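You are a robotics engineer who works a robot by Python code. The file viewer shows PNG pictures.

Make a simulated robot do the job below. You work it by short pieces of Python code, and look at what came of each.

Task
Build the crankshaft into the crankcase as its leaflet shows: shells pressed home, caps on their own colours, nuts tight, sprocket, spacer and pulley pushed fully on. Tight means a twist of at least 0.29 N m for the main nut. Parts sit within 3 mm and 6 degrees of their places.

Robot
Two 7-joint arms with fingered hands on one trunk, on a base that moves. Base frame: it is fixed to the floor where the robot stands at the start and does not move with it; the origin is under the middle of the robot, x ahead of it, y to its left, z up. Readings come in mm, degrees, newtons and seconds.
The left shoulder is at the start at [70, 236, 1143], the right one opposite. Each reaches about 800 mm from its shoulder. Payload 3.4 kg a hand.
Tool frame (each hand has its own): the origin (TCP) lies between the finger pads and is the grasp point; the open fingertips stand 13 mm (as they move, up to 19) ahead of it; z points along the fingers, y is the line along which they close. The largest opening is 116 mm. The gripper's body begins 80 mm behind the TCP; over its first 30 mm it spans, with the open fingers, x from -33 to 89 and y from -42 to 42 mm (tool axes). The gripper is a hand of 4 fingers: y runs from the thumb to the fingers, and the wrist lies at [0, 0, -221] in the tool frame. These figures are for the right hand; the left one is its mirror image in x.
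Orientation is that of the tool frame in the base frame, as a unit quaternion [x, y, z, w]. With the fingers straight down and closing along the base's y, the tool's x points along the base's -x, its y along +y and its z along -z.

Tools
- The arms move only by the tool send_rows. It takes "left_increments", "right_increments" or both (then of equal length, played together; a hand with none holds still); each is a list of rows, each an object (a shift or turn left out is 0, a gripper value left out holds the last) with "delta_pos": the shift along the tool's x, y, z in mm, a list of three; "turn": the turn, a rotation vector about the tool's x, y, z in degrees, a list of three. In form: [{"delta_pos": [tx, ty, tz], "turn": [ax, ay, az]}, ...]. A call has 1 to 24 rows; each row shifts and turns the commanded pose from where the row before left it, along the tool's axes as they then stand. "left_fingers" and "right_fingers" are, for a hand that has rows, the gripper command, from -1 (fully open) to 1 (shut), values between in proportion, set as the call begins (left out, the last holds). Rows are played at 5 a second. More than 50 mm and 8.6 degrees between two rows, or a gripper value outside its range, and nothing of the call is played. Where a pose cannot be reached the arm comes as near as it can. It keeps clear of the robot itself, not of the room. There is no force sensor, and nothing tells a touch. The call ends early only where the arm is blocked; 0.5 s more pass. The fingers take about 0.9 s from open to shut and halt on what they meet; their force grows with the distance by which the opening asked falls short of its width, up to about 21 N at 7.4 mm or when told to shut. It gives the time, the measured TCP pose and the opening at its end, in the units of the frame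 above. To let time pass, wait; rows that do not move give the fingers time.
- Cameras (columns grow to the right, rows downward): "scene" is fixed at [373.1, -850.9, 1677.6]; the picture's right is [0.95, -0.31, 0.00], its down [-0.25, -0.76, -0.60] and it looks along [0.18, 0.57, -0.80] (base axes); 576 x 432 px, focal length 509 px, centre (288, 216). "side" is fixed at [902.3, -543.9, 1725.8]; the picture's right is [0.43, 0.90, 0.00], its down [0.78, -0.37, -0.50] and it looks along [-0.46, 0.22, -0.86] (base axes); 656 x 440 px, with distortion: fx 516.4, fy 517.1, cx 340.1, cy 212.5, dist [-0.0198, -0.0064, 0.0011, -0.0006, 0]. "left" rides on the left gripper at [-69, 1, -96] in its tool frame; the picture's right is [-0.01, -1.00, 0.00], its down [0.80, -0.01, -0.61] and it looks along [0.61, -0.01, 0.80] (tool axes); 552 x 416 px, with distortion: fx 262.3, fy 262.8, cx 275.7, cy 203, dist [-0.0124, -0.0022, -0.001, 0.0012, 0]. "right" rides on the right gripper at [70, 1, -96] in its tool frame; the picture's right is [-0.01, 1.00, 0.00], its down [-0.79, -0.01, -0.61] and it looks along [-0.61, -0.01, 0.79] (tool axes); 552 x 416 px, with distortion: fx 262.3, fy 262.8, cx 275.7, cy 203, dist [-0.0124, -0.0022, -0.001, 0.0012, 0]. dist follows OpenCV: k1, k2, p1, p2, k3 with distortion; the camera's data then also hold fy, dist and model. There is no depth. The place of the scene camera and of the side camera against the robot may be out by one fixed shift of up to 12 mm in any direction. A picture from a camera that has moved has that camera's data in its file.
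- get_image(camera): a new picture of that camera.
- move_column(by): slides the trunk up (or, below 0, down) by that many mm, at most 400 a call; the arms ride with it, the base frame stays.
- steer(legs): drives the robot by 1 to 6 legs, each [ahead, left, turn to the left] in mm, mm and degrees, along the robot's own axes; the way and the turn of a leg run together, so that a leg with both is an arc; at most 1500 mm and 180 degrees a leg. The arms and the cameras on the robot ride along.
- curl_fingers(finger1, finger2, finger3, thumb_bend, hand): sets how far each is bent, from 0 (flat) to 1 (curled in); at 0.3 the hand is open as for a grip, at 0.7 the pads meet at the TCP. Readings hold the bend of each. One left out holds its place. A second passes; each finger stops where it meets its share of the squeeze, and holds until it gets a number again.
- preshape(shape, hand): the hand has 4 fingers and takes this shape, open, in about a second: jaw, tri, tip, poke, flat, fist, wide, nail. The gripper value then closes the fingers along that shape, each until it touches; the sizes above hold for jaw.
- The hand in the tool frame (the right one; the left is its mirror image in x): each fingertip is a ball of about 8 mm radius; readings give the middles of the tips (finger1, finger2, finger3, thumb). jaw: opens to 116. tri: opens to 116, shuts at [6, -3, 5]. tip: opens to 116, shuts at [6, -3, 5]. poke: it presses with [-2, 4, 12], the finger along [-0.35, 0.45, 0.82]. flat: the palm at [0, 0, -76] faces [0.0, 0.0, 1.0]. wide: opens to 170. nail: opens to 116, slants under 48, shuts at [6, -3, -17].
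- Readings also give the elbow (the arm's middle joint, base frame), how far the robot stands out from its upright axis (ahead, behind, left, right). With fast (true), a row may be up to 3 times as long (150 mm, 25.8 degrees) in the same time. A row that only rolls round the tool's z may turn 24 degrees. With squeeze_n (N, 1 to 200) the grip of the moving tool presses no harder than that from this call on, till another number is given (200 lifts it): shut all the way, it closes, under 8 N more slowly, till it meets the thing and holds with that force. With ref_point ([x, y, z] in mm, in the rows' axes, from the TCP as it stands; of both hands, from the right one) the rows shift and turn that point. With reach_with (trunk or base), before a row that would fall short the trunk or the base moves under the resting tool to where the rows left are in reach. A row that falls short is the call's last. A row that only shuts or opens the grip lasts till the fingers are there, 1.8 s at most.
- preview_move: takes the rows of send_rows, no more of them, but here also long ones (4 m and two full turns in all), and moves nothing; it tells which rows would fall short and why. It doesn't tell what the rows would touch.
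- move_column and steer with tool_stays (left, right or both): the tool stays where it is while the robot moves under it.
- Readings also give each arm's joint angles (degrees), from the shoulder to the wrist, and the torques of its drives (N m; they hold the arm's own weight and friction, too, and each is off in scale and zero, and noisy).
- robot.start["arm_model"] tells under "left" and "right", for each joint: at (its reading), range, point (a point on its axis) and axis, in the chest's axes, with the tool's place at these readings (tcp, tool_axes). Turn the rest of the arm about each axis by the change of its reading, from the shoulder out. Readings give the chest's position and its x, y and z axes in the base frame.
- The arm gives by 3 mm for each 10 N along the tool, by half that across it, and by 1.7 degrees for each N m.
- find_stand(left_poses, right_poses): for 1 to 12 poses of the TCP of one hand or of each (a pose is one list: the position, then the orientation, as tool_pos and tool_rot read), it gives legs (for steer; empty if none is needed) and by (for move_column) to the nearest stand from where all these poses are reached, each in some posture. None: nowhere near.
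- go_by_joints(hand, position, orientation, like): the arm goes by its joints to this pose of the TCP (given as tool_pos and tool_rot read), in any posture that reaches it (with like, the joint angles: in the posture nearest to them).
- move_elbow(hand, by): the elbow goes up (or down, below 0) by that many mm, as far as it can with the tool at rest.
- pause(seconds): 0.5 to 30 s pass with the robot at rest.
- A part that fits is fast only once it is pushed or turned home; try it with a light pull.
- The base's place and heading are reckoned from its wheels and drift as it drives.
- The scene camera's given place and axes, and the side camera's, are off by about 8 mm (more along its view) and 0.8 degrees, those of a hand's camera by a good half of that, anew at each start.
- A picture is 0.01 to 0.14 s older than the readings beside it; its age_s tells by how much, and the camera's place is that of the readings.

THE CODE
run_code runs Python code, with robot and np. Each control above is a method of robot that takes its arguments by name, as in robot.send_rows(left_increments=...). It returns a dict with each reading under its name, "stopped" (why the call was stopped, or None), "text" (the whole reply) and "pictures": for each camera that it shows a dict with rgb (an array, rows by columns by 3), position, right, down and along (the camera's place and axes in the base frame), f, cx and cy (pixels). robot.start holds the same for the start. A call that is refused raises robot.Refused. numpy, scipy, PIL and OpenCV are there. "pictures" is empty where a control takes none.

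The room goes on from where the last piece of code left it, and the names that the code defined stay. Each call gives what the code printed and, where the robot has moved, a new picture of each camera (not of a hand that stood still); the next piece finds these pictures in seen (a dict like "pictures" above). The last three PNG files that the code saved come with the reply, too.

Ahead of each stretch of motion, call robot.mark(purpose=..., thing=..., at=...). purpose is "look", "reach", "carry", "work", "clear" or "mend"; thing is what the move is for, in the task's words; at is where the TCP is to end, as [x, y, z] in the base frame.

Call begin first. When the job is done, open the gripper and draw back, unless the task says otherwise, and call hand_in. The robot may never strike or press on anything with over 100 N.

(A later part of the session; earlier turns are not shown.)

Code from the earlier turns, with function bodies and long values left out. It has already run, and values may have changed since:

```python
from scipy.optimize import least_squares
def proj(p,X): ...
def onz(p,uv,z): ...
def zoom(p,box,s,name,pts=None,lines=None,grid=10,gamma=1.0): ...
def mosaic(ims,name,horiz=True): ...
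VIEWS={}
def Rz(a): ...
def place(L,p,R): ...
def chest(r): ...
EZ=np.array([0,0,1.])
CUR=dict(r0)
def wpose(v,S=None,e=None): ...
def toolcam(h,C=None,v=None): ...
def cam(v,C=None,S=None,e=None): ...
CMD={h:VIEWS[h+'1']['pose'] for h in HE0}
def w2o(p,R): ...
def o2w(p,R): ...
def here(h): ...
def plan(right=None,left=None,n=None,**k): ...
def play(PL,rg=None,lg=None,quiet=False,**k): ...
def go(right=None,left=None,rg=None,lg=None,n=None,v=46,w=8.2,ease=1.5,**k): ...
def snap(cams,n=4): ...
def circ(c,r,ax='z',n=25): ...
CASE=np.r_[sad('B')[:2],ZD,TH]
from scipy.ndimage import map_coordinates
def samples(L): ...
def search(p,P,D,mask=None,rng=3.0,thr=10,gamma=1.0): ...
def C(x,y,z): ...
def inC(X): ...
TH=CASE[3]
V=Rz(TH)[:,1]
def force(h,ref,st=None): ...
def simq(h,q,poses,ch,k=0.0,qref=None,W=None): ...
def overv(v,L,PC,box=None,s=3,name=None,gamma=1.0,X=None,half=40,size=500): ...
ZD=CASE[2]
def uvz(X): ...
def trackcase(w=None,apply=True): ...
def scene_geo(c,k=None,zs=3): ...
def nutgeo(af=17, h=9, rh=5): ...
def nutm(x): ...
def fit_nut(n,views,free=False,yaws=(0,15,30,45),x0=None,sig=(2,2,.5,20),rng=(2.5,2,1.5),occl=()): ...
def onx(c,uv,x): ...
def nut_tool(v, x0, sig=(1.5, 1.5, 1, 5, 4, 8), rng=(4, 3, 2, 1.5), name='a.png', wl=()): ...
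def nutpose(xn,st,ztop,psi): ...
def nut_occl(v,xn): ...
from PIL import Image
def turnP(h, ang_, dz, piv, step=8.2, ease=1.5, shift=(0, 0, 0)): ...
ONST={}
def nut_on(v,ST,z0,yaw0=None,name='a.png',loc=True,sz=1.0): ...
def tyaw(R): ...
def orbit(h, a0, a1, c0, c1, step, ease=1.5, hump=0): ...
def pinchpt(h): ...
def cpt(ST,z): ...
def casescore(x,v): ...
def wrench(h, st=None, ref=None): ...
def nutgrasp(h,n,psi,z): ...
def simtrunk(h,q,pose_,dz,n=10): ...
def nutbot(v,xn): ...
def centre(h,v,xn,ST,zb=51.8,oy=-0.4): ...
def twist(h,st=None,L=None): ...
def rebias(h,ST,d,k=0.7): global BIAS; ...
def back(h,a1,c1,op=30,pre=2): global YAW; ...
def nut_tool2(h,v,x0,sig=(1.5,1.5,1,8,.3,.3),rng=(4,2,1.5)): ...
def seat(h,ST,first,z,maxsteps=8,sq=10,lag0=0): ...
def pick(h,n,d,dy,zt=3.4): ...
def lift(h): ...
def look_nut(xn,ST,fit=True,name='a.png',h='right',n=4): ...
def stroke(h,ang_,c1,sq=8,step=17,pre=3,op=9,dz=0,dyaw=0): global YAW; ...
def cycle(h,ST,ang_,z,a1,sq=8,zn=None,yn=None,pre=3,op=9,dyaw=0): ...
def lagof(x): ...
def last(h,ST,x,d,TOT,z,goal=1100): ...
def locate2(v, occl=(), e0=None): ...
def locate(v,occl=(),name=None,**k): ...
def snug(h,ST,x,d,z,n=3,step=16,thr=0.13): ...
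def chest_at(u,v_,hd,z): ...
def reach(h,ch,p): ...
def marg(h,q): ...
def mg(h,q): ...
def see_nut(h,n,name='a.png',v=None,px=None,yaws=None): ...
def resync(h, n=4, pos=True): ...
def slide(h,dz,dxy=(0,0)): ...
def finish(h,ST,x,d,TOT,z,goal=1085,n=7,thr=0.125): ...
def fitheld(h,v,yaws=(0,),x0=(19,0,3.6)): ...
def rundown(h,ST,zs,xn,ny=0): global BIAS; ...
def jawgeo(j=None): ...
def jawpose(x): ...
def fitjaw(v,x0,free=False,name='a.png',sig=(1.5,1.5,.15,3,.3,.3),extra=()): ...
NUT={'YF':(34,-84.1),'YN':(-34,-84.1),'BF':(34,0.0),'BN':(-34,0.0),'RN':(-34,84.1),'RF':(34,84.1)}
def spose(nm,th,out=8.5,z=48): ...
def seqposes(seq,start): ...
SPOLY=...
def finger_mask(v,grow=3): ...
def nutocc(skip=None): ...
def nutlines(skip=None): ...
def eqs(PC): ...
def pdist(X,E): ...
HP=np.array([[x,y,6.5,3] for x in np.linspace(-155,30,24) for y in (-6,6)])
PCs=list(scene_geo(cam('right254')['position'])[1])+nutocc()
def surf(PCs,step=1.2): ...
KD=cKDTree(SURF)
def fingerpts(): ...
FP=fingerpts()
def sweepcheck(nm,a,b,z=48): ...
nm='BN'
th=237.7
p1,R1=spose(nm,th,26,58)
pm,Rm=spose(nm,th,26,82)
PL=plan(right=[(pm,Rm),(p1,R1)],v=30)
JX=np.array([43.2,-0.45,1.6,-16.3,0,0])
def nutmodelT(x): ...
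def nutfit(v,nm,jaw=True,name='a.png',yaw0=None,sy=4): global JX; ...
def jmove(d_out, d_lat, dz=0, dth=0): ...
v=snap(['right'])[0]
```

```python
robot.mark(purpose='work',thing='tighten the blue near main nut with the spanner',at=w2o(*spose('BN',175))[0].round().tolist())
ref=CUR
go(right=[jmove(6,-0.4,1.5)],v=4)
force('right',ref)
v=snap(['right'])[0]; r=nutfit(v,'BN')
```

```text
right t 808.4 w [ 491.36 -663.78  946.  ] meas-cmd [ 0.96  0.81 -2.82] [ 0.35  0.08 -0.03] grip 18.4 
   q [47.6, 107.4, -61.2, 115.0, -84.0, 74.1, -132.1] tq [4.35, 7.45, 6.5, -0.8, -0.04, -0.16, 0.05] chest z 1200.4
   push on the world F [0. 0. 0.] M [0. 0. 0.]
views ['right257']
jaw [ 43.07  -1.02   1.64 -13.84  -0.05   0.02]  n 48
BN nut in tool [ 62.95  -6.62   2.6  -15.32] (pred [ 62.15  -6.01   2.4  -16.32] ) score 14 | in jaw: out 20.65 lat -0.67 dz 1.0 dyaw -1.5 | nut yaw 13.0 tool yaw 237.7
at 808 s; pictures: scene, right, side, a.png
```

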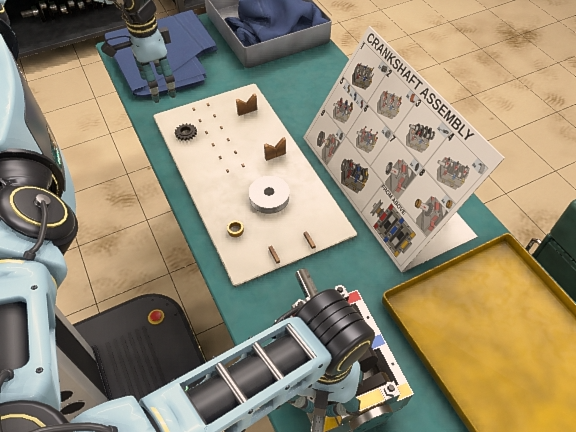

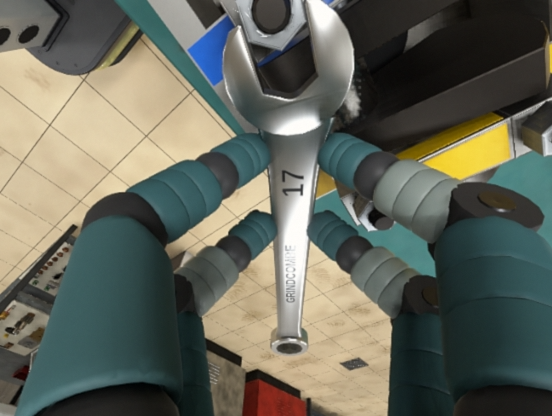

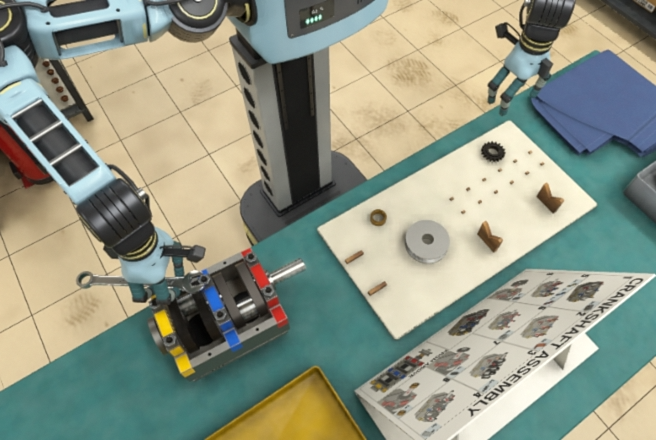

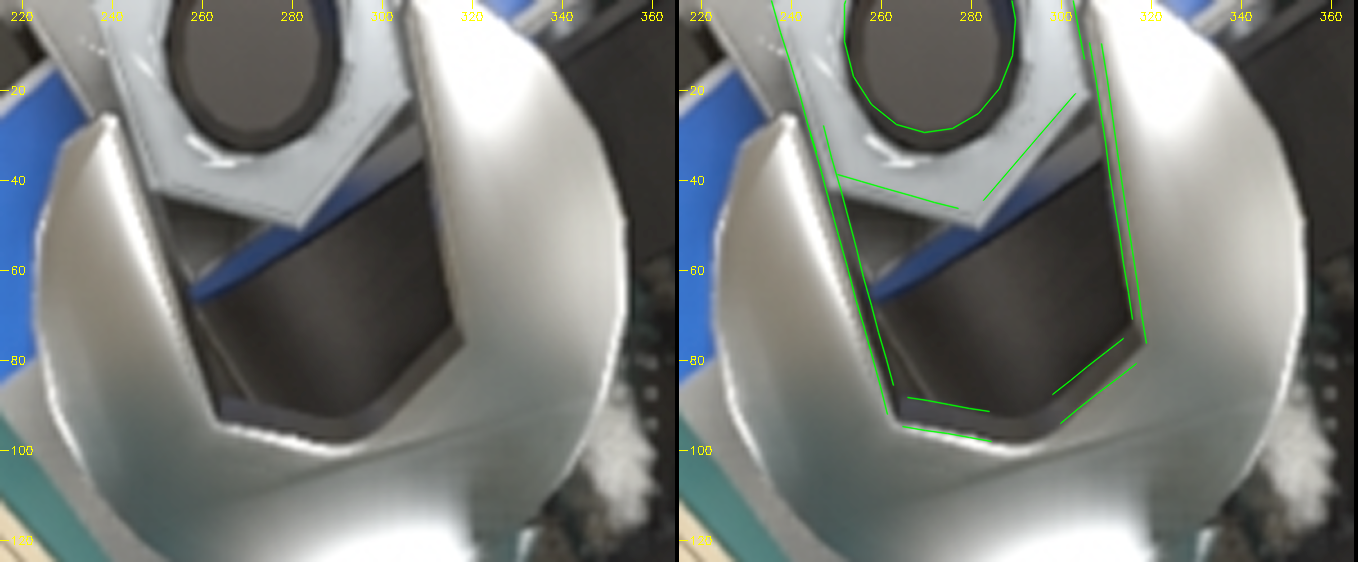

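```python
from scipy.optimize import minimize
def nutfit(v,nm,name='a.png',yaw0=None,ry=9,jaw=True,zoff=-0.8):
    global JX
    tc=toolcam('right',v=v); img=VIEWS[v]['pic']['rgb']; tc['rgb']=img; G=img.astype(float).mean(2)
    tp,tR=wpose(v,e=np.array([0,0,zoff,0,0,0])); st=NUT[nm]
    pc=tR.T@(C(st[0],st[1]-0.6,44.8)-tp); ty=(tyaw(tR)-TH); yaw=ONST[st][1] if yaw0 is None else yaw0
    x0=np.r_[pc[:2],-((yaw-ty+14)%60-14)]; z=pc[2]
    a=np.radians(np.arange(0,360,15)); Nn=np.c_[np.cos(a),np.sin(a)]; Pm=[5.1*Nn]; Nm=[-Nn]; Wt=[np.ones(len(a))]
    for k in range(6):
        n=np.array([np.cos(np.radians(30+60*k)),np.sin(np.radians(30+60*k))]); t=np.array([-n[1],n[0]]); s=np.linspace(-4,4,7)
        Pm.append(8.5*n+np.outer(s,t)); Nm.append(np.tile(n,(7,1))); Wt.append(np.ones(7)*0.7)
    Pm,Nm,Wt=np.concatenate(Pm),np.concatenate(Nm),np.concatenate(Wt)
    def I(P):
        u=proj(tc,np.c_[P,np.full(len(P),z)]); return map_coordinates(G,[u[:,1]-.5,u[:,0]-.5],order=1,mode='nearest'),u[:,1]>1.5
    def sc(x):
        Q=Rz(x[2])[:2,:2]; i1,o1=I((Pm-0.3*Nm)@Q.T+x[:2]); i2,o2=I((Pm+0.3*Nm)@Q.T+x[:2]); ok=o1&o2
        return (np.tanh((i1-i2)/50)*Wt)[ok].sum()/(Wt[ok].sum()+8)
    g=[(sc(x0+[dx,dy,da]),dx,dy,da) for dx in np.arange(-4,4.1,.5) for dy in np.arange(-4,4.1,.5) for da in np.arange(-ry,ry+1,4.5)]
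    b=max(g); x=x0+b[1:]; s=minimize(lambda y:-sc(x+y*[1,1,6]),np.zeros(3),method='Nelder-Mead',options=dict(initial_simplex=np.r_[np.zeros((1,3)),0.3*np.eye(3)])); x=x+s.x*[1,1,6]
    x=np.r_[x[:2],z,x[2]]
    if jaw: JX=jawshift(v)
    jp,jR=jawpose(JX); o=jR.T@(x[:3]-jp); dyaw=(x[3]-JX[3]+30)%60-30; nyaw=(ty-x[3])%60
    print(nm,'nut in tool',x,'(pred',x0,') score %.2f | jaw'%-s.fun,JX[[0,1,3]],'| out %.2f lat %.2f TCPz %.1f dyaw %.1f | nut yaw %.1f tool yaw %.1f'%(o[0],o[1],z+44.8,dyaw,nyaw,ty%360))
    if name:
        Ls=[proj(tc,l) for l in nutmodelT(x)+place(jawgeo(),jp,jR)]; box=(205,0,375,135)
        mosaic([zoom(tc,box,4,None,gamma=.8,grid=20),zoom(tc,box,4,None,gamma=.8,grid=20,lines=Ls)],name)
    return dict(x=x,out=o[0],lat=o[1],dyaw=dyaw,nyaw=nyaw,ty=ty,sc=-s.fun,z=z+44.8)
JX0=np.array([43.19,-0.46,1.63,-16.3,0,0]); JREF='right256'
def jawshift(v,show=False):
    # planar motion of the spanner against the reference picture, from its outline and its markings
    tc=toolcam('right',v=v); G=VIEWS[v]['pic']['rgb'].astype(float).mean(2); G0=VIEWS[JREF]['pic']['rgb'].astype(float).mean(2)
    def pts(box,z):
        uu,vv=np.meshgrid(np.arange(box[0],box[2],1.),np.arange(box[1],box[3],1.)); uv=np.c_[uu.ravel(),vv.ravel()]
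        return np.array([onz(tc,q,z) for q in uv]),map_coordinates(G0,[uv[:,1]-.5,uv[:,0]-.5],order=1)
    global JP
    if 'JP' not in globals(): JP=[pts((280,166,308,200),2.5),pts((282,240,299,305),3.0),pts((262,88,312,104),1.6),pts((268,126,312,140),1.6)]
    def sc(y):
        Q=Rz(y[2]); t=0
        for P,g in JP:
            u=proj(tc,P@Q.T+[y[0],y[1],0]); i=map_coordinates(G,[u[:,1]-.5,u[:,0]-.5],order=1,mode='nearest'); t+=np.corrcoef(i,g)[0,1]
        return t/len(JP)
    b=max((sc([dx,dy,da]),dx,dy,da) for dx in (-2,-1,0,1,2) for dy in np.arange(-3,3.1,.75) for da in np.arange(-9,9.1,1.5))
    s=minimize(lambda y:-sc(y),b[1:],method='Nelder-Mead',options=dict(initial_simplex=np.array(b[1:])+np.r_[np.zeros((1,3)),0.4*np.eye(3)])); y=s.x
    print('   spanner in the grip: shift %.2f %.2f turn %.2f (corr %.2f)'%(*y,-s.fun))
    return np.r_[Rz(y[2])@JX0[:3]+[y[0],y[1],0],JX0[3]+y[2],0,0]
for v in ('right255','right256','right257'): r=nutfit(v,'BN')
ref=dict(CUR)
go(right=[jmove(r['out']-7.5,-0.3,0.5)],v=6)
force('right',ref)
v=snap(['right'])[0]; r=nutfit(v,'BN'); print(wrench('right'),twist('right',L=51.5))
```

```text
spanner in the grip: shift -0.00 0.02 turn 0.01 (corr 1.00)
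BN nut in tool [ 66.48  -7.23  12.32 -16.16] (pred [ 66.43  -6.79 -16.32] ) score 0.62 | jaw [ 43.19  -0.43 -16.29] | out 24.27 lat 0.02 TCPz 57.1 dyaw 0.1 | nut yaw 13.8 tool yaw 237.7
   spanner in the grip: shift 0.00 0.00 turn 0.00 (corr 1.00)
BN nut in tool [ 68.21  -8.53   0.85 -14.27] (pred [ 68.69  -8.87 -16.38] ) score 0.60 | jaw [ 43.19  -0.46 -16.3 ] | out 26.28 lat -0.73 TCPz 45.6 dyaw 2.0 | nut yaw 11.9 tool yaw 237.6
   spanner in the grip: shift -0.03 -0.05 turn -0.40 (corr 0.99)
BN nut in tool [ 61.83  -6.41   2.4  -17.1 ] (pred [ 62.15  -6.01 -16.32] ) score 0.68 | jaw [ 43.16  -0.81 -16.7 ] | out 19.50 lat 0.01 TCPz 47.2 dyaw -0.4 | nut yaw 14.8 tool yaw 237.7
right t 809.6 w [ 493.51 -652.6   948.1 ] meas-cmd [ 0.91  0.19 -1.22] [ 0.26  0.02 -0.03] grip 18.4 
   q [47.5, 106.5, -60.3, 116.3, -84.7, 74.7, -129.8] tq [4.2, 7.36, 5.98, -0.13, 0.05, 0.0, 0.05] chest z 1200.4
   push on the world F [-2.4   1.24 -0.58] M [-0.24 -0.35 -0.  ]
views ['right258']
   spanner in the grip: shift 0.00 -0.02 turn -0.41 (corr 0.99)
BN nut in tool [ 51.27  -3.05   3.46 -17.06] (pred [ 51.63  -2.76 -16.34] ) score 0.68 | jaw [ 43.19  -0.79 -16.71] | out 8.40 lat 0.16 TCPz 48.3 dyaw -0.4 | nut yaw 14.7 tool yaw 237.7
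[0.03 0.02 0.05] 0.05670943227082578
at 810 s; pictures: scene, right, side, a.png
```

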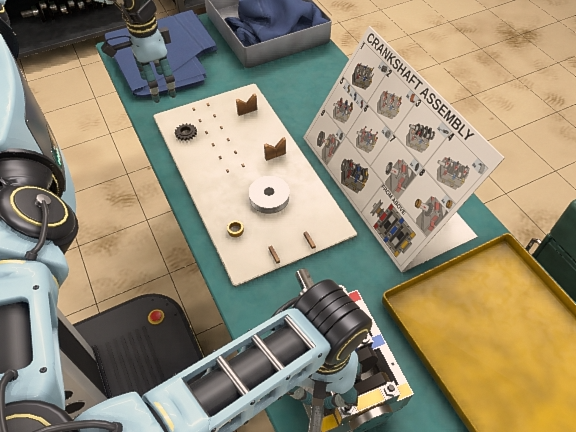

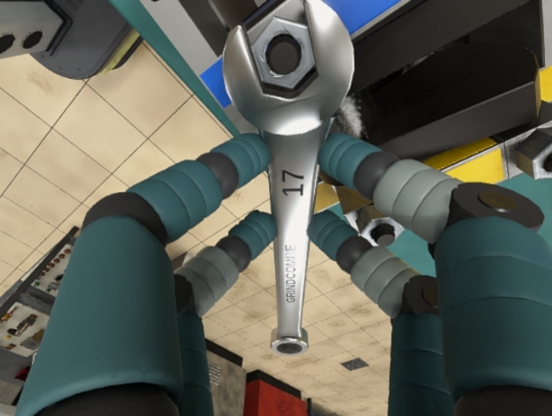

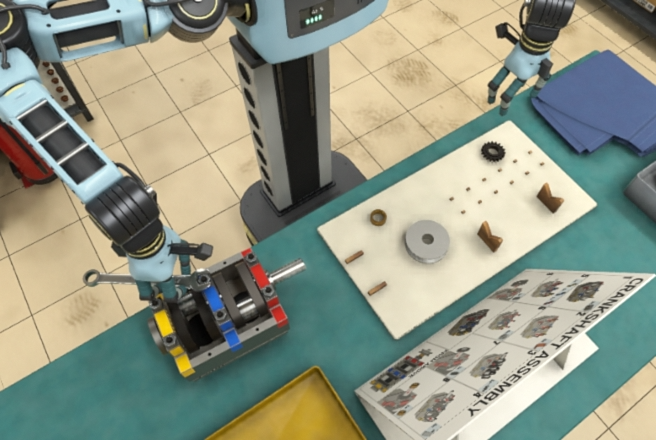

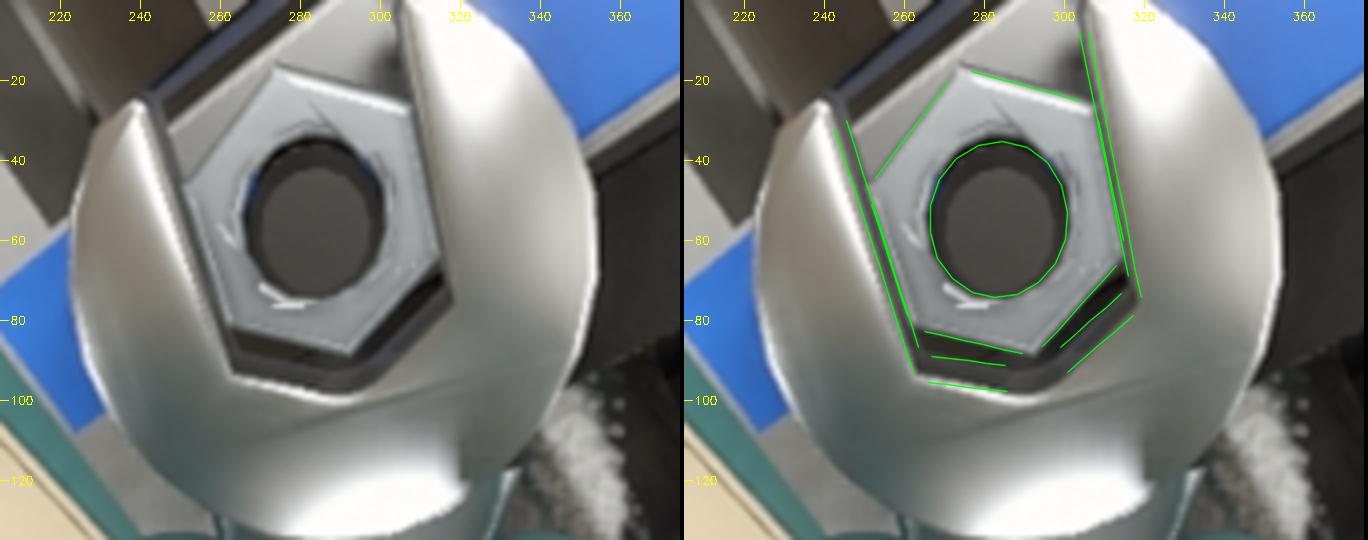

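```python
SP=np.array([51.3,-3.0,0]); REF0=dict(CUR)
def pull(a,step=6,dz=0):
    play({'right':turnP('right',a,dz,SP,step=step)})
    M=wrench('right'); print('  wrench',M,'twist %.3f'%twist('right',L=51.3),'side force %.1f'%(M[0]/0.225),'tips',CUR['right_fingertips'])
pull(40,dz=-0.5)
v=snap(['right'],n=1)[0]; r=nutfit(v,'BN',yaw0=14-25,ry=18)
```

```text
right t 812.0 w [ 469.4  -629.39  947.6 ] meas-cmd [ 1.54 -1.6  -1.22] [ 0.29 -0.29  0.11] grip 18.5 
   q [47.6, 110.6, -61.2, 124.8, -85.1, 72.2, -85.0] tq [2.74, 5.78, 3.87, 2.46, 1.65, 0.26, 0.25] chest z 1199.0
  wrench [ 1.62 -0.4   0.25] twist 0.620 side force 7.2 tips [[19.6, 16.6, 4.1], [-19.7, 18.0, 4.0], [-19.3, -11.6, 3.2], [17.8, -14.7, 3.8]]
views ['right259']
   spanner in the grip: shift 0.17 1.94 turn -6.41 (corr 0.56)
BN nut in tool [ 50.82  -4.85   3.41 -22.34] (pred [ 51.25  -4.31 -31.18] ) score 0.71 | jaw [ 43.03  -3.34 -22.71] | out 7.77 lat 1.62 TCPz 48.2 dyaw 0.4 | nut yaw 40.2 tool yaw 197.8
at 812 s; pictures: scene, right, side, a.png
```

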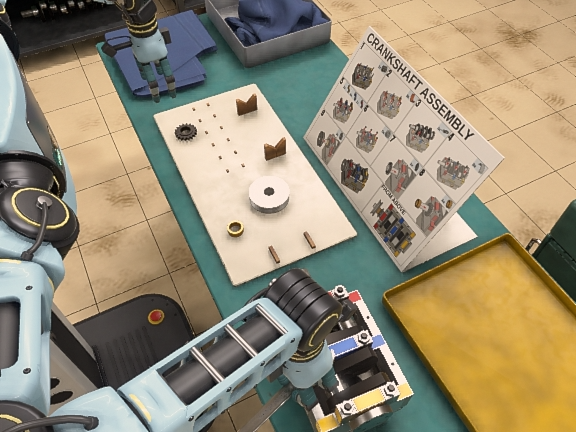

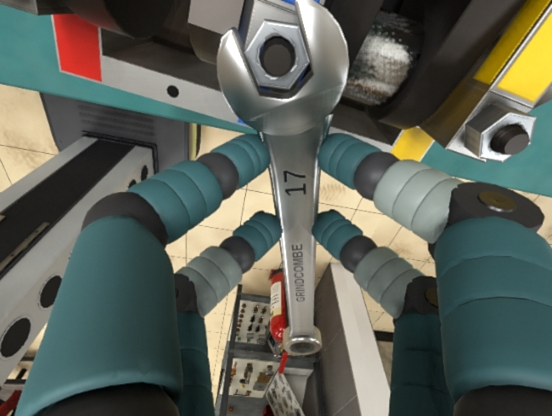

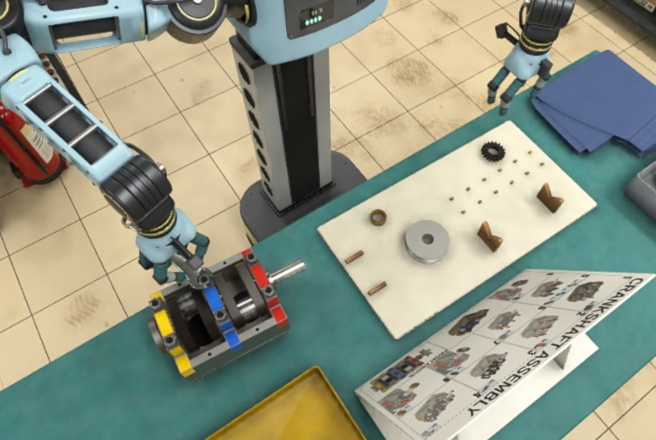

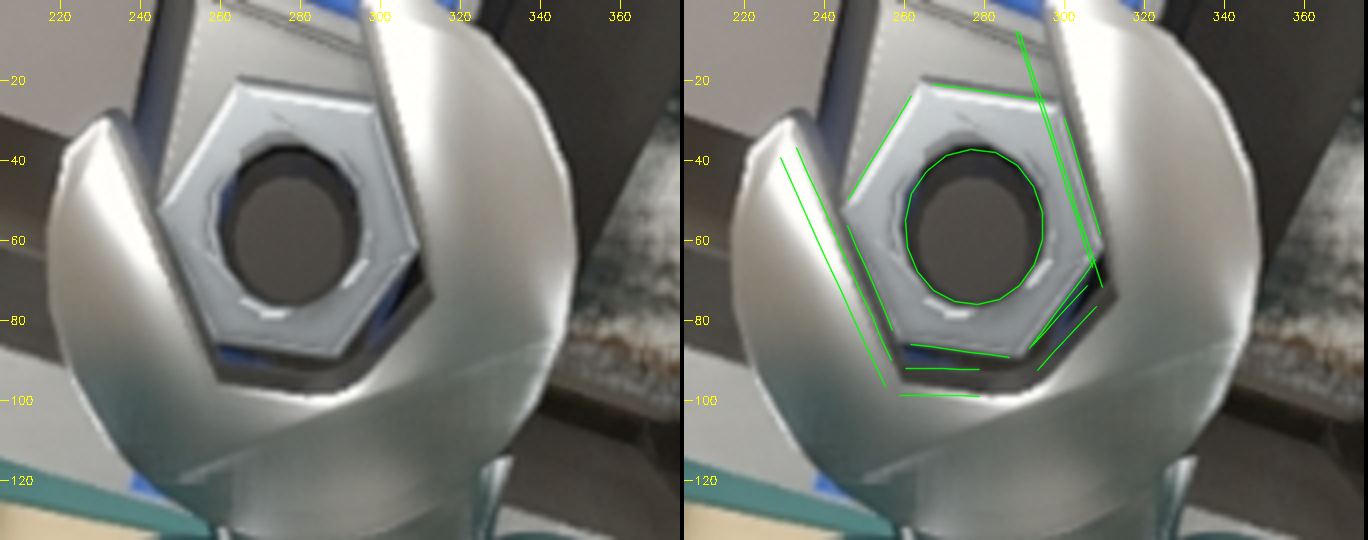

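```python
ONST[NUT['BN']]=(44.8,40.2); TORQ={'BN':0.56}
def release(back=6,out=19):
    # ease the load, slide off along the jaws
    P=turnP('right',-back,0,SP,step=8,ease=0.01); p,R=o2w(*P[-1]); d=R@jawpose(JX0)[1][:,0]; d[2]=0
    return P,(p-d*out+EZ*2,R)
def tonext(nm,th,back=6,zt=66,zh=49.5,dry=False):
    P,(pe,Re)=release(back); keep=CMD['right']; CMD['right']=P[-1]
    p1,R1=spose(nm,th,27,zh); p1=p1-V*0.6*(nm[0]!='R'); up=lambda p:np.r_[p[:2],ZD+zt]
    A=plan(right=[(pe,Re)],v=14,ease=1)['right']; CMD['right']=A[-1]
    B=plan(right=[(up(pe),Re),(up(p1),R1),(p1,R1)],v=26,w=8.4)['right']; CMD['right']=keep
    P=P+A+B; ds=[]
    for p,R in P[2:]:
        p,R=o2w(p,R); d=KD.query((FP[:,:3]@R.T+p-CASE[:3])@Rz(TH))[0]-FP[:,3]; ds.append(round(d.min()))
    print('finger clearances',ds); Q=np.array(simq('right',CUR['right_joint angles'],P,chest(CUR))); print('margin %.0f'%min(mg('right',q) for q in Q),'end q',Q[-1].round())
    if dry: return
    robot.mark(purpose='reach',thing='spanner onto the next main nut (%s)'%NAMES[nm],at=w2o(*spose(nm,th))[0].round().tolist())
    play({'right':P})
    v=snap(['right'])[0]; return nutfit(v,nm)
NAMES=dict(BN='blue near',BF='blue far',YN='yellow near',YF='yellow far',RN='red near',RF='red far')
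r=tonext('YN',200.3)
print(CUR['right_fingertips'],wrench('right'),twist('right',L=51.3))
```

```text
finger clearances [28, 29, 32, 29, 24, 30, 32, 29]
margin 20 end q [  49.  116.  -67.  111.  -79.   70. -108.]
right t 815.0 w [ 462.61 -723.11  947.2 ] meas-cmd [ 1.2   1.36 -1.62] [ 0.2   0.16 -0.15] grip 7.4 
   q [49.8, 115.4, -68.3, 111.4, -79.7, 69.9, -107.2] tq [2.42, 7.38, 5.83, -1.06, 0.12, 0.04, 0.05] chest z 1200.1
views ['right260']
   spanner in the grip: shift -2.08 -0.51 turn 3.14 (corr 0.32)
YN nut in tool [ 67.37  -5.37   2.53 -15.35] (pred [ 66.79  -5.79 -16.41] ) score 0.50 | jaw [ 41.07   1.4  -13.16] | out 27.15 lat -0.61 TCPz 47.3 dyaw -2.2 | nut yaw 35.5 tool yaw 200.2
[[18.9, 11.5, 4.8], [-18.6, 10.9, 5.3], [-18.4, -11.1, 4.8], [18.3, -10.7, 3.8]] [ 0.12 -0.01  0.05] 0.07654293582653841
at 815 s; pictures: scene, right, side, a.png
```

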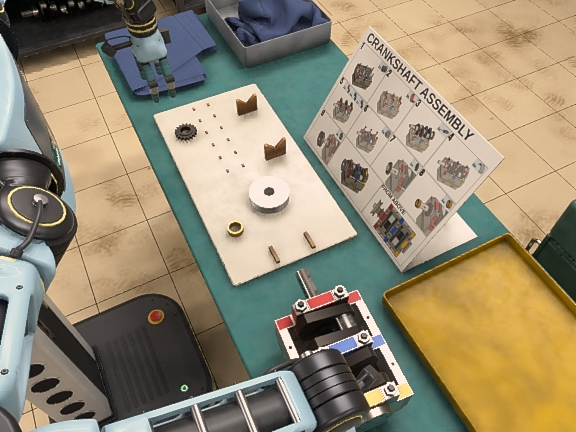

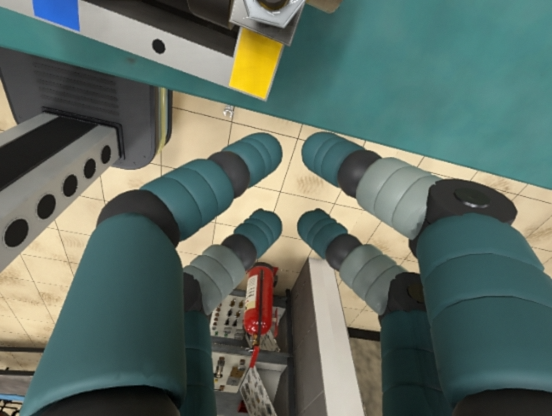

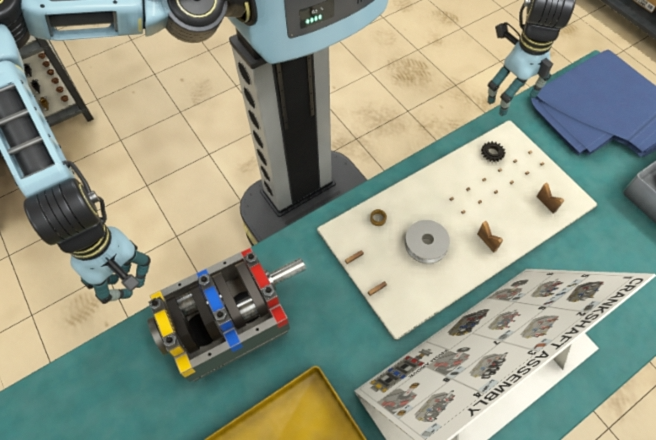

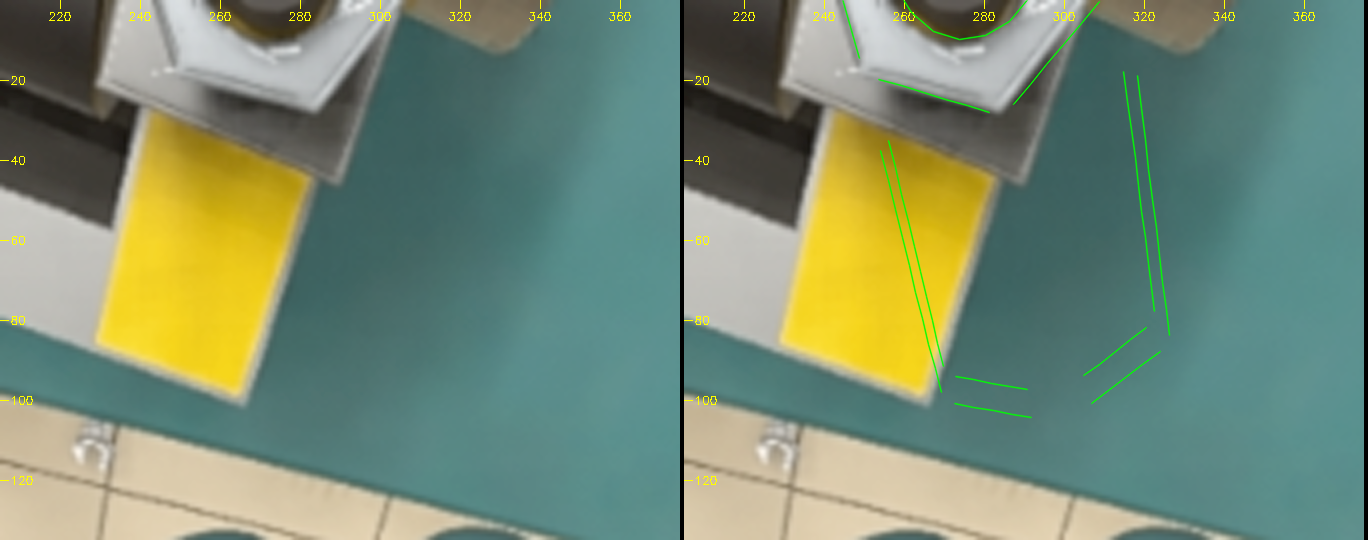

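```python
SPANNER=False
w=snap(['scene','side','right','left'],n=6); print(w)
c=cam(w[2]); X=onz(c,(228,112),4); print('head on floor',X,uvz(X),'cam',uvz(c['position']))
zoom(c,(170,70,290,160),9,'a.png',grid=10)
for k,n in ((0,'b'),(3,'c')):
    im=VIEWS[w[k]]['pic']['rgb']; Image.fromarray(im).resize((im.shape[1]*2,im.shape[0]*2),Image.LANCZOS).save(n+'.png')
print(proj(cam(w[0]),X[None]),proj(cam(w[1]),X[None]))
print(CUR['text'])
```

```text
views ['scene261', 'side261', 'right261', 'left261']
['scene261', 'side261', 'right261', 'left261']
head on floor [ 135.42 -641.79    4.  ] [  51.63 -653.89    4.  ] cam [ 425.07 -752.99 1031.68]
[[182.67 529.89]] [[220.88 296.55]]
clock: 815.0
left_tool_pos: [379.3, 105.0, 927.7]
left_tool_rot: [0.997, 0.081, 0.001, 0.0]
left_grip_width: 69.9
left_shape: jaw
left_bend: [0.46, 0.46, 0.46, 0.46]
left_fingertips: [[-18.3, 42.4, 4.7], [19.0, 43.5, 5.3], [19.5, -43.1, 4.9], [-18.6, -42.7, 4.9]]
left_joint angles: [33.7, 79.4, -41.9, 132.0, -101.7, 90.0, 137.8]
left_joint torques: [3.81, 7.21, 4.67, 1.85, -0.03, -0.02, 0.01]
left_elbow: [121.5, 271.7, 1156.7]
right_tool_pos: [466.3, -719.5, 947.2]
right_tool_rot: [0.977, 0.212, -0.001, -0.002]
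right_grip_width: 7.4
right_shape: jaw
right_bend: [0.68, 0.68, 0.68, 0.67]
right_fingertips: [[18.9, 11.5, 4.8], [-18.6, 10.9, 5.3], [-18.4, -11.1, 4.8], [18.3, -10.7, 3.8]]
right_joint angles: [49.8, 115.4, -68.3, 111.4, -79.7, 69.9, -107.2]
right_joint torques: [2.42, 7.38, 5.83, -1.06, 0.12, 0.04, 0.05]
right_elbow: [173.9, -728.1, 1270.2]
right joints allow a turn about the tool's z of: [280.0, -60.0]
trunk travel left (down, up): [-707.0, 233.0]
robot x, y, heading: [84.9, -241.6, 10.0]
stands out: [400.0, 263.0, 571.0, 592.0]
chest position: [86.0, -243.9, 1200.1]
chest axes: [[0.9848, 0.174, -0.0012], [-0.174, 0.9848, 0.0005], [0.0013, -0.0003, 1.0]]
at 815 s; pictures: a.png, b.png, c.png
```

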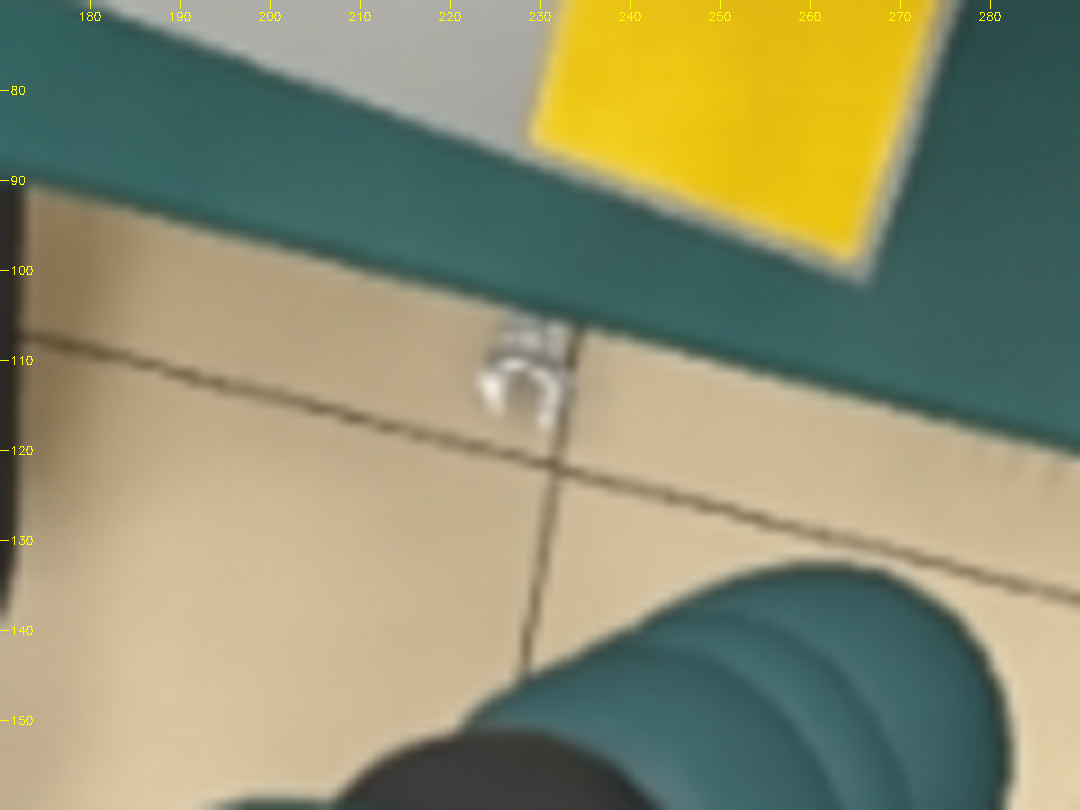

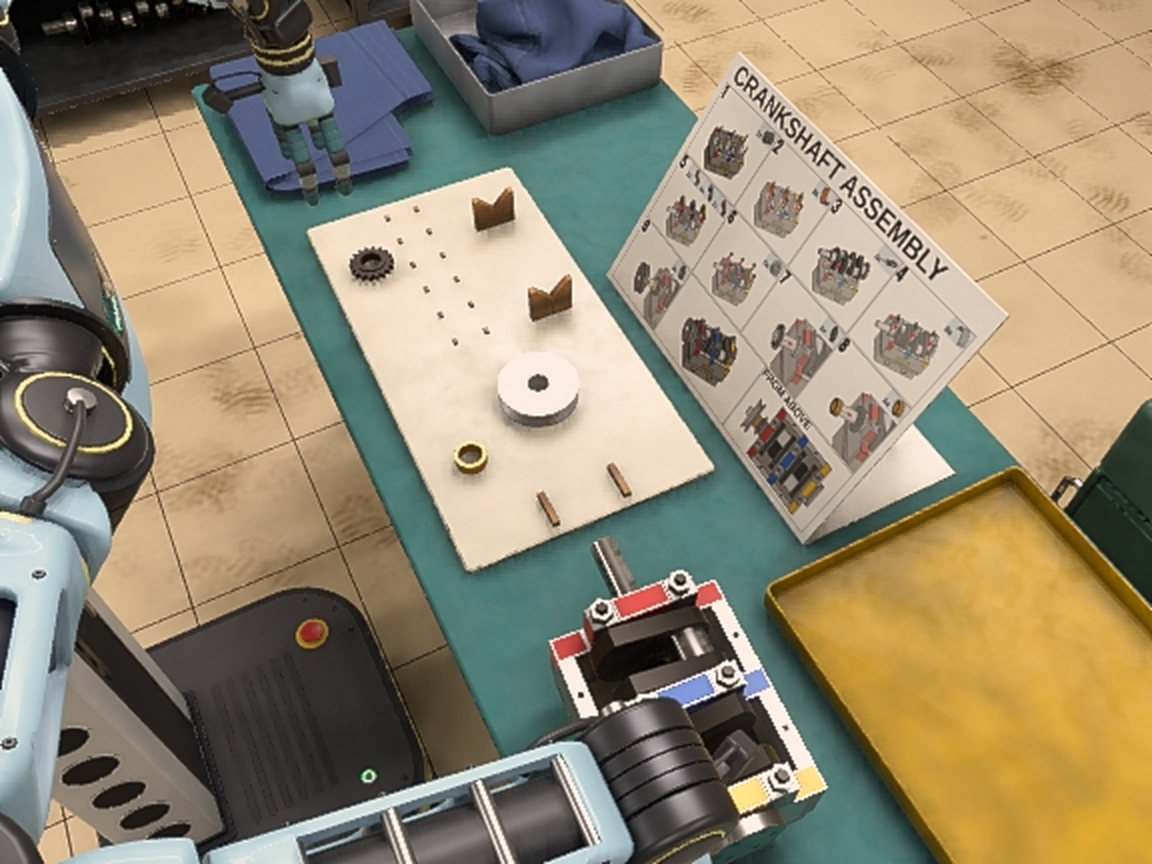

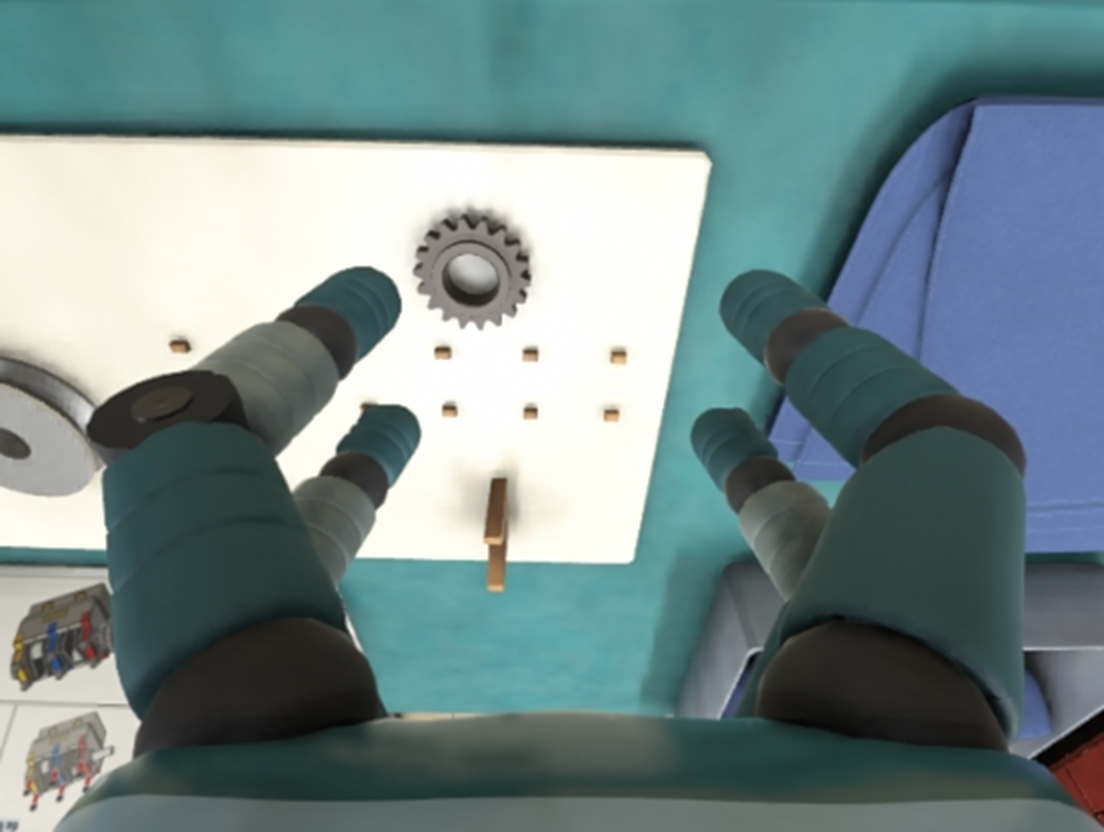

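```python
ims=[]
for v in ('right258','right259'):
    c=dict(toolcam('right',v=v)); c['rgb']=VIEWS[v]['pic']['rgb']; ims.append(zoom(c,(205,0,375,370),3.2,None,gamma=.9,grid=20))
mosaic(ims,'a.png')
c=cam('side261')
for nm_,px in [('shelf leg',(90,120)),('extinguisher',(45,182)),('ext2',(62,165))]: print(nm_,uvz(onz(c,px,0)).round())
im=VIEWS['right261']['pic']['rgb']; Image.fromarray(im).resize((im.shape[1]*2,im.shape[0]*2),Image.LANCZOS).save('b.png')
im=VIEWS['side261']['pic']['rgb']; Image.fromarray(im).resize((im.shape[1]*2,im.shape[0]*2),Image.LANCZOS).save('c.png')
print(robot.start['text'][:1500])
```

```text
shelf leg [-989. -775.   -0.]
extinguisher [ -775. -1037.    -0.]
ext2 [-820. -952.    0.]
clock: 0.0
left_tool_pos: [410.3, -24.8, 1123.5]
left_tool_rot: [0.0, 1.0, 0.001, 0.0]
left_grip_width: 115.9
left_shape: jaw
left_bend: [0.3, 0.3, 0.3, 0.3]
left_fingertips: [[-19.2, 65.8, 4.4], [19.2, 65.9, 5.0], [18.5, -65.8, 5.6], [-18.6, -65.3, 4.7]]
left_joint angles: [107.5, 8.5, -73.7, 82.6, -74.3, 110.2, -10.6]
left_joint torques: [7.97, 1.42, 5.07, -1.26, -0.1, -0.06, 0.0]
left_elbow: [331.6, 248.4, 1236.0]
right_tool_pos: [297.8, -460.8, 1145.5]
right_tool_rot: [0.0, 1.0, 0.001, -0.001]
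right_grip_width: 115.8
right_shape: jaw
right_bend: [0.3, 0.3, 0.3, 0.3]
right_fingertips: [[19.4, 65.7, 5.6], [-19.5, 66.7, 5.5], [-18.8, -65.9, 5.1], [18.5, -66.1, 5.1]]
right_joint angles: [44.4, 111.0, -13.8, 107.6, -63.8, 114.8, 102.8]
right_joint torques: [3.4, 7.72, 4.99, -1.6, 0.02, 0.04, 0.01]
right_elbow: [25.1, -495.3, 1226.2]
trunk travel left (down, up): [-650.0, 290.0]
robot x, y, heading: [1.8, -1.4, -0.1]
stands out: [506.0, 263.0, 314.0, 562.0]
chest position: [3.0, -2.8, 1143.6]
chest axes: [[1.0, 0.0, -0.002], [0.0, 1.0, 0.0017], [0.002, -0.0017, 1.0]]
at 815 s; pictures: a.png, b.png, c.png
```

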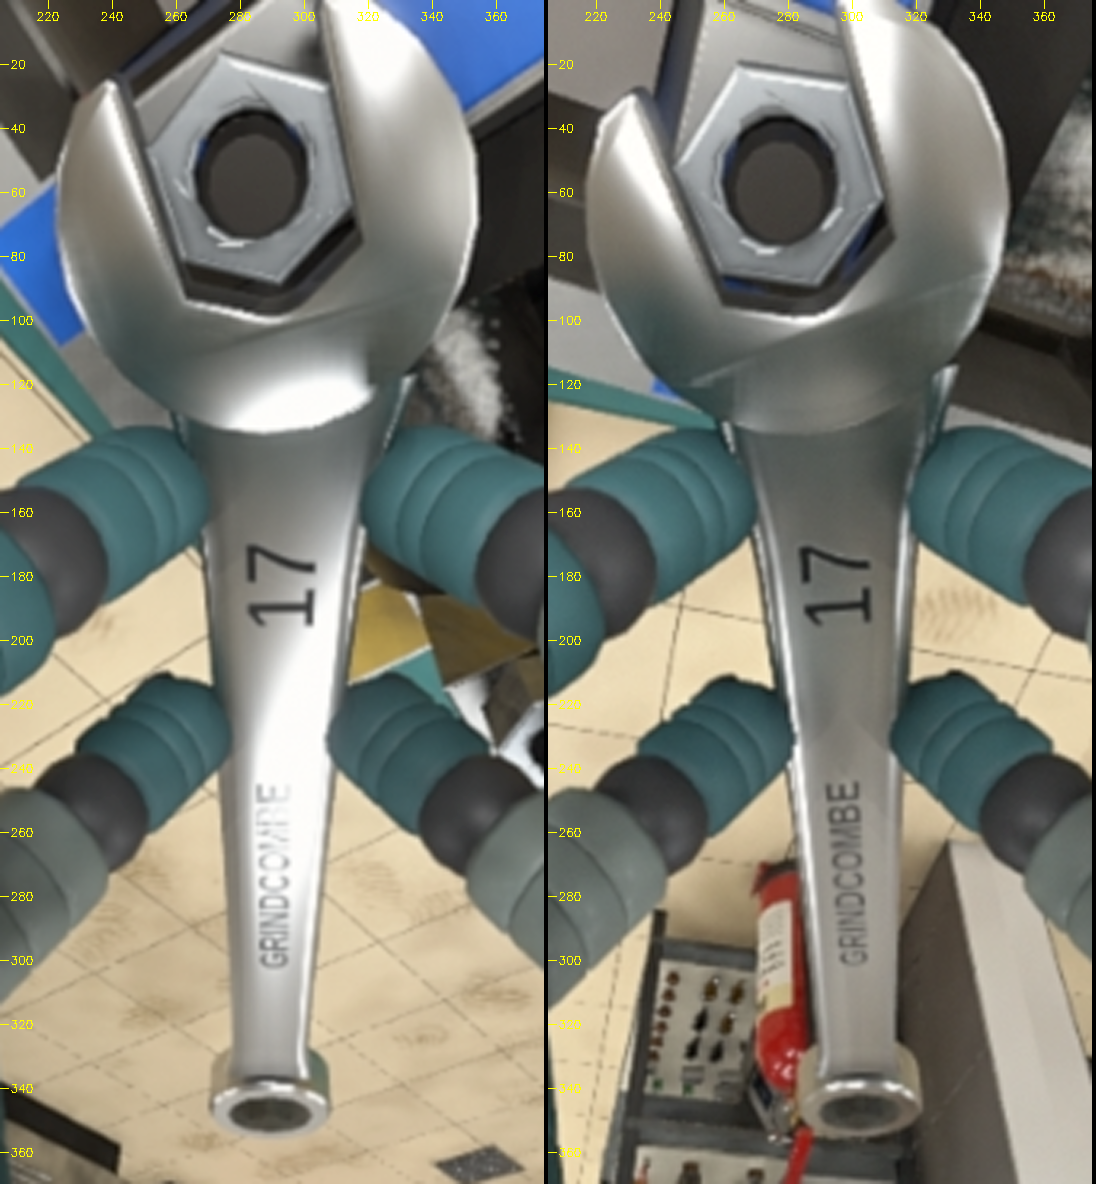

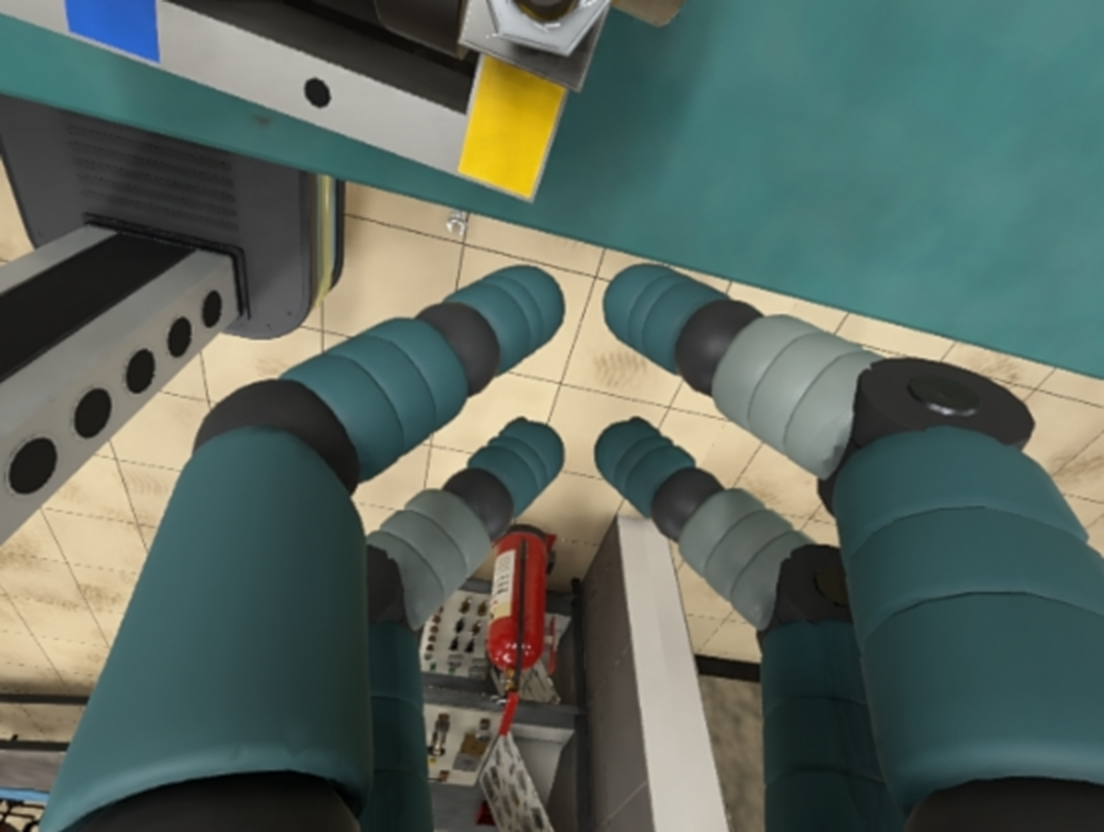

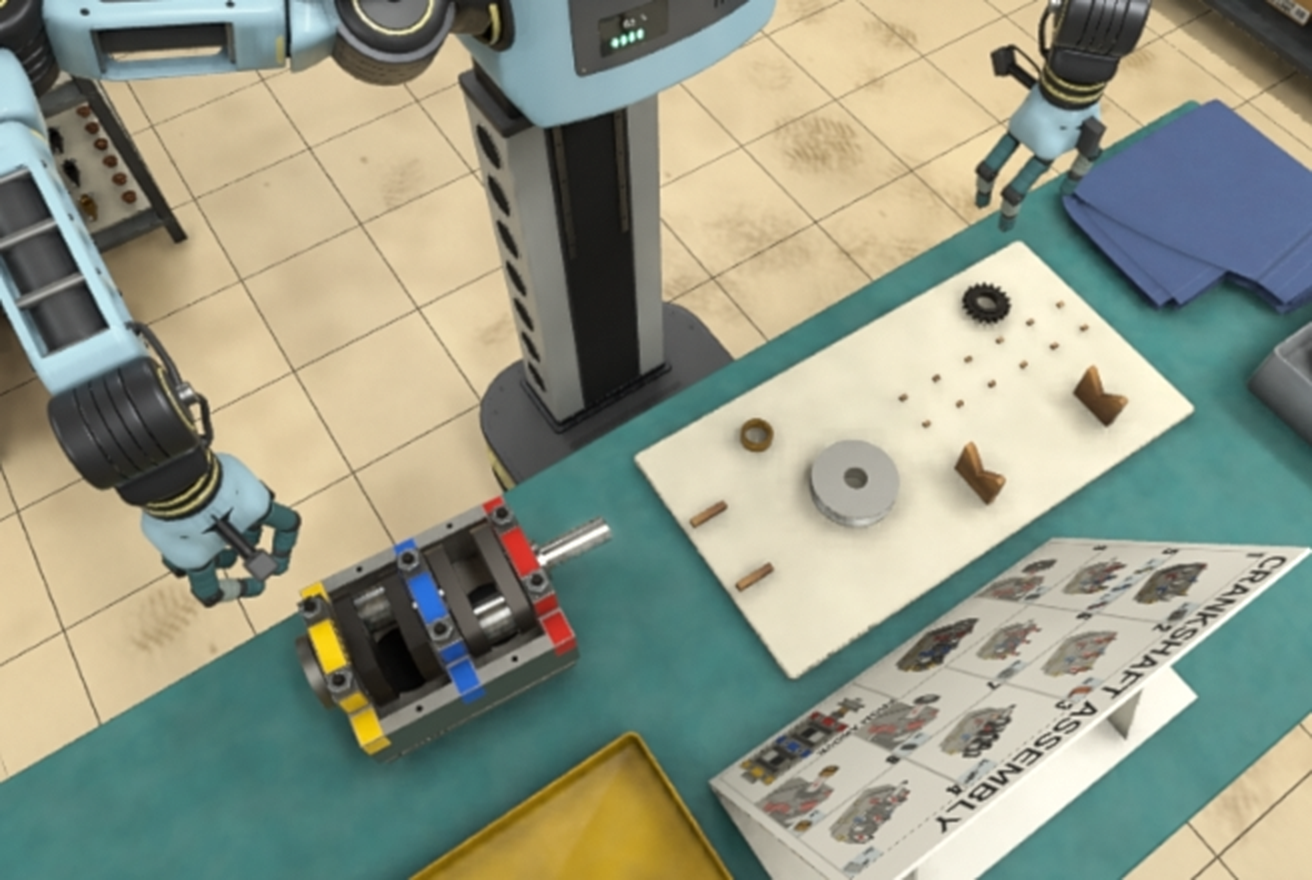

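```python
keep=CMD['right']; CMD['right']=VIEWS['right259']['cmd']
P,(pe,Re)=release(6); start=CMD['right']; CMD['right']=P[-1]
p1,R1=spose('YN',200.3,27,49.5); p1=p1-V*0.6; up=lambda p:np.r_[p[:2],ZD+66]
A=plan(right=[(pe,Re)],v=14,ease=1)['right']; CMD['right']=A[-1]
B=plan(right=[(up(pe),Re),(up(p1),R1),(p1,R1)],v=26,w=8.4)['right']; CMD['right']=keep
tc=toolcam('right',v='right256')
poly=SPOLY[[0,1,2,3,4,5,6,16,17,18,19,20,21,22,23,24,25,26,27,28]]
HO=np.array([onz(tc,q,1.6) for q in poly]); HO=np.concatenate([np.linspace(a,b,4) for a,b in zip(HO,np.roll(HO,-1,0))]); HEAD=np.r_[HO,HO+[0,0,4],HO+[0,0,8]]
W=[start]+P+A+B
for (a,Ra),(b,Rb) in zip(W[:-1],W[1:]):
    ds=[]
    for s in np.linspace(0,1,5)[1:]:
        p,R=o2w(a+(b-a)*s,Rb); ds.append(KD.query((HEAD@R.T+p-EZ*1.5-CASE[:3])@Rz(TH))[0].min())
    print(inC(p).round(1),round(tyaw(R)%360-TH,1),np.round(ds,1))
trackcase('side261',apply=False); trackcase('side254',apply=False)
```

```text
[-81.3 -25.   49.5] 203.7 [0.2 0.8 0.2 0.3]
[-84.6 -27.9  50. ] 203.7 [0.4 0.5 0.5 0.2]
[-92.5 -34.4  51. ] 203.7 [0.2 0.6 0.8 2.1]
[-95.8 -37.2  51.5] 203.7 [2.6 3.3 3.8 4.5]
[-95.8 -38.9  58.1] 203.6 [4.4 4.3 4.3 4.7]
[-95.9 -53.2  65.7] 203.0 [ 6.6  9.8 13.  15.9]
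[-95.9 -77.7  66. ] 202.0 [20.1 16.8 13.   9.3]
[ -96.  -101.9   65.4] 200.9 [5.5 4.6 4.4 4.3]
[ -96.  -115.1   56.6] 200.3 [2.1 1.  2.7 2.9]
[ -96.  -116.2   49.5] 200.3 [3.  3.  2.9 2.9]
case moved [ 0.06  0.28 -0.   -0.02]
case moved [-0.09  0.73  0.    0.  ]
at 815 s; pictures: none, as the robot has not moved
```

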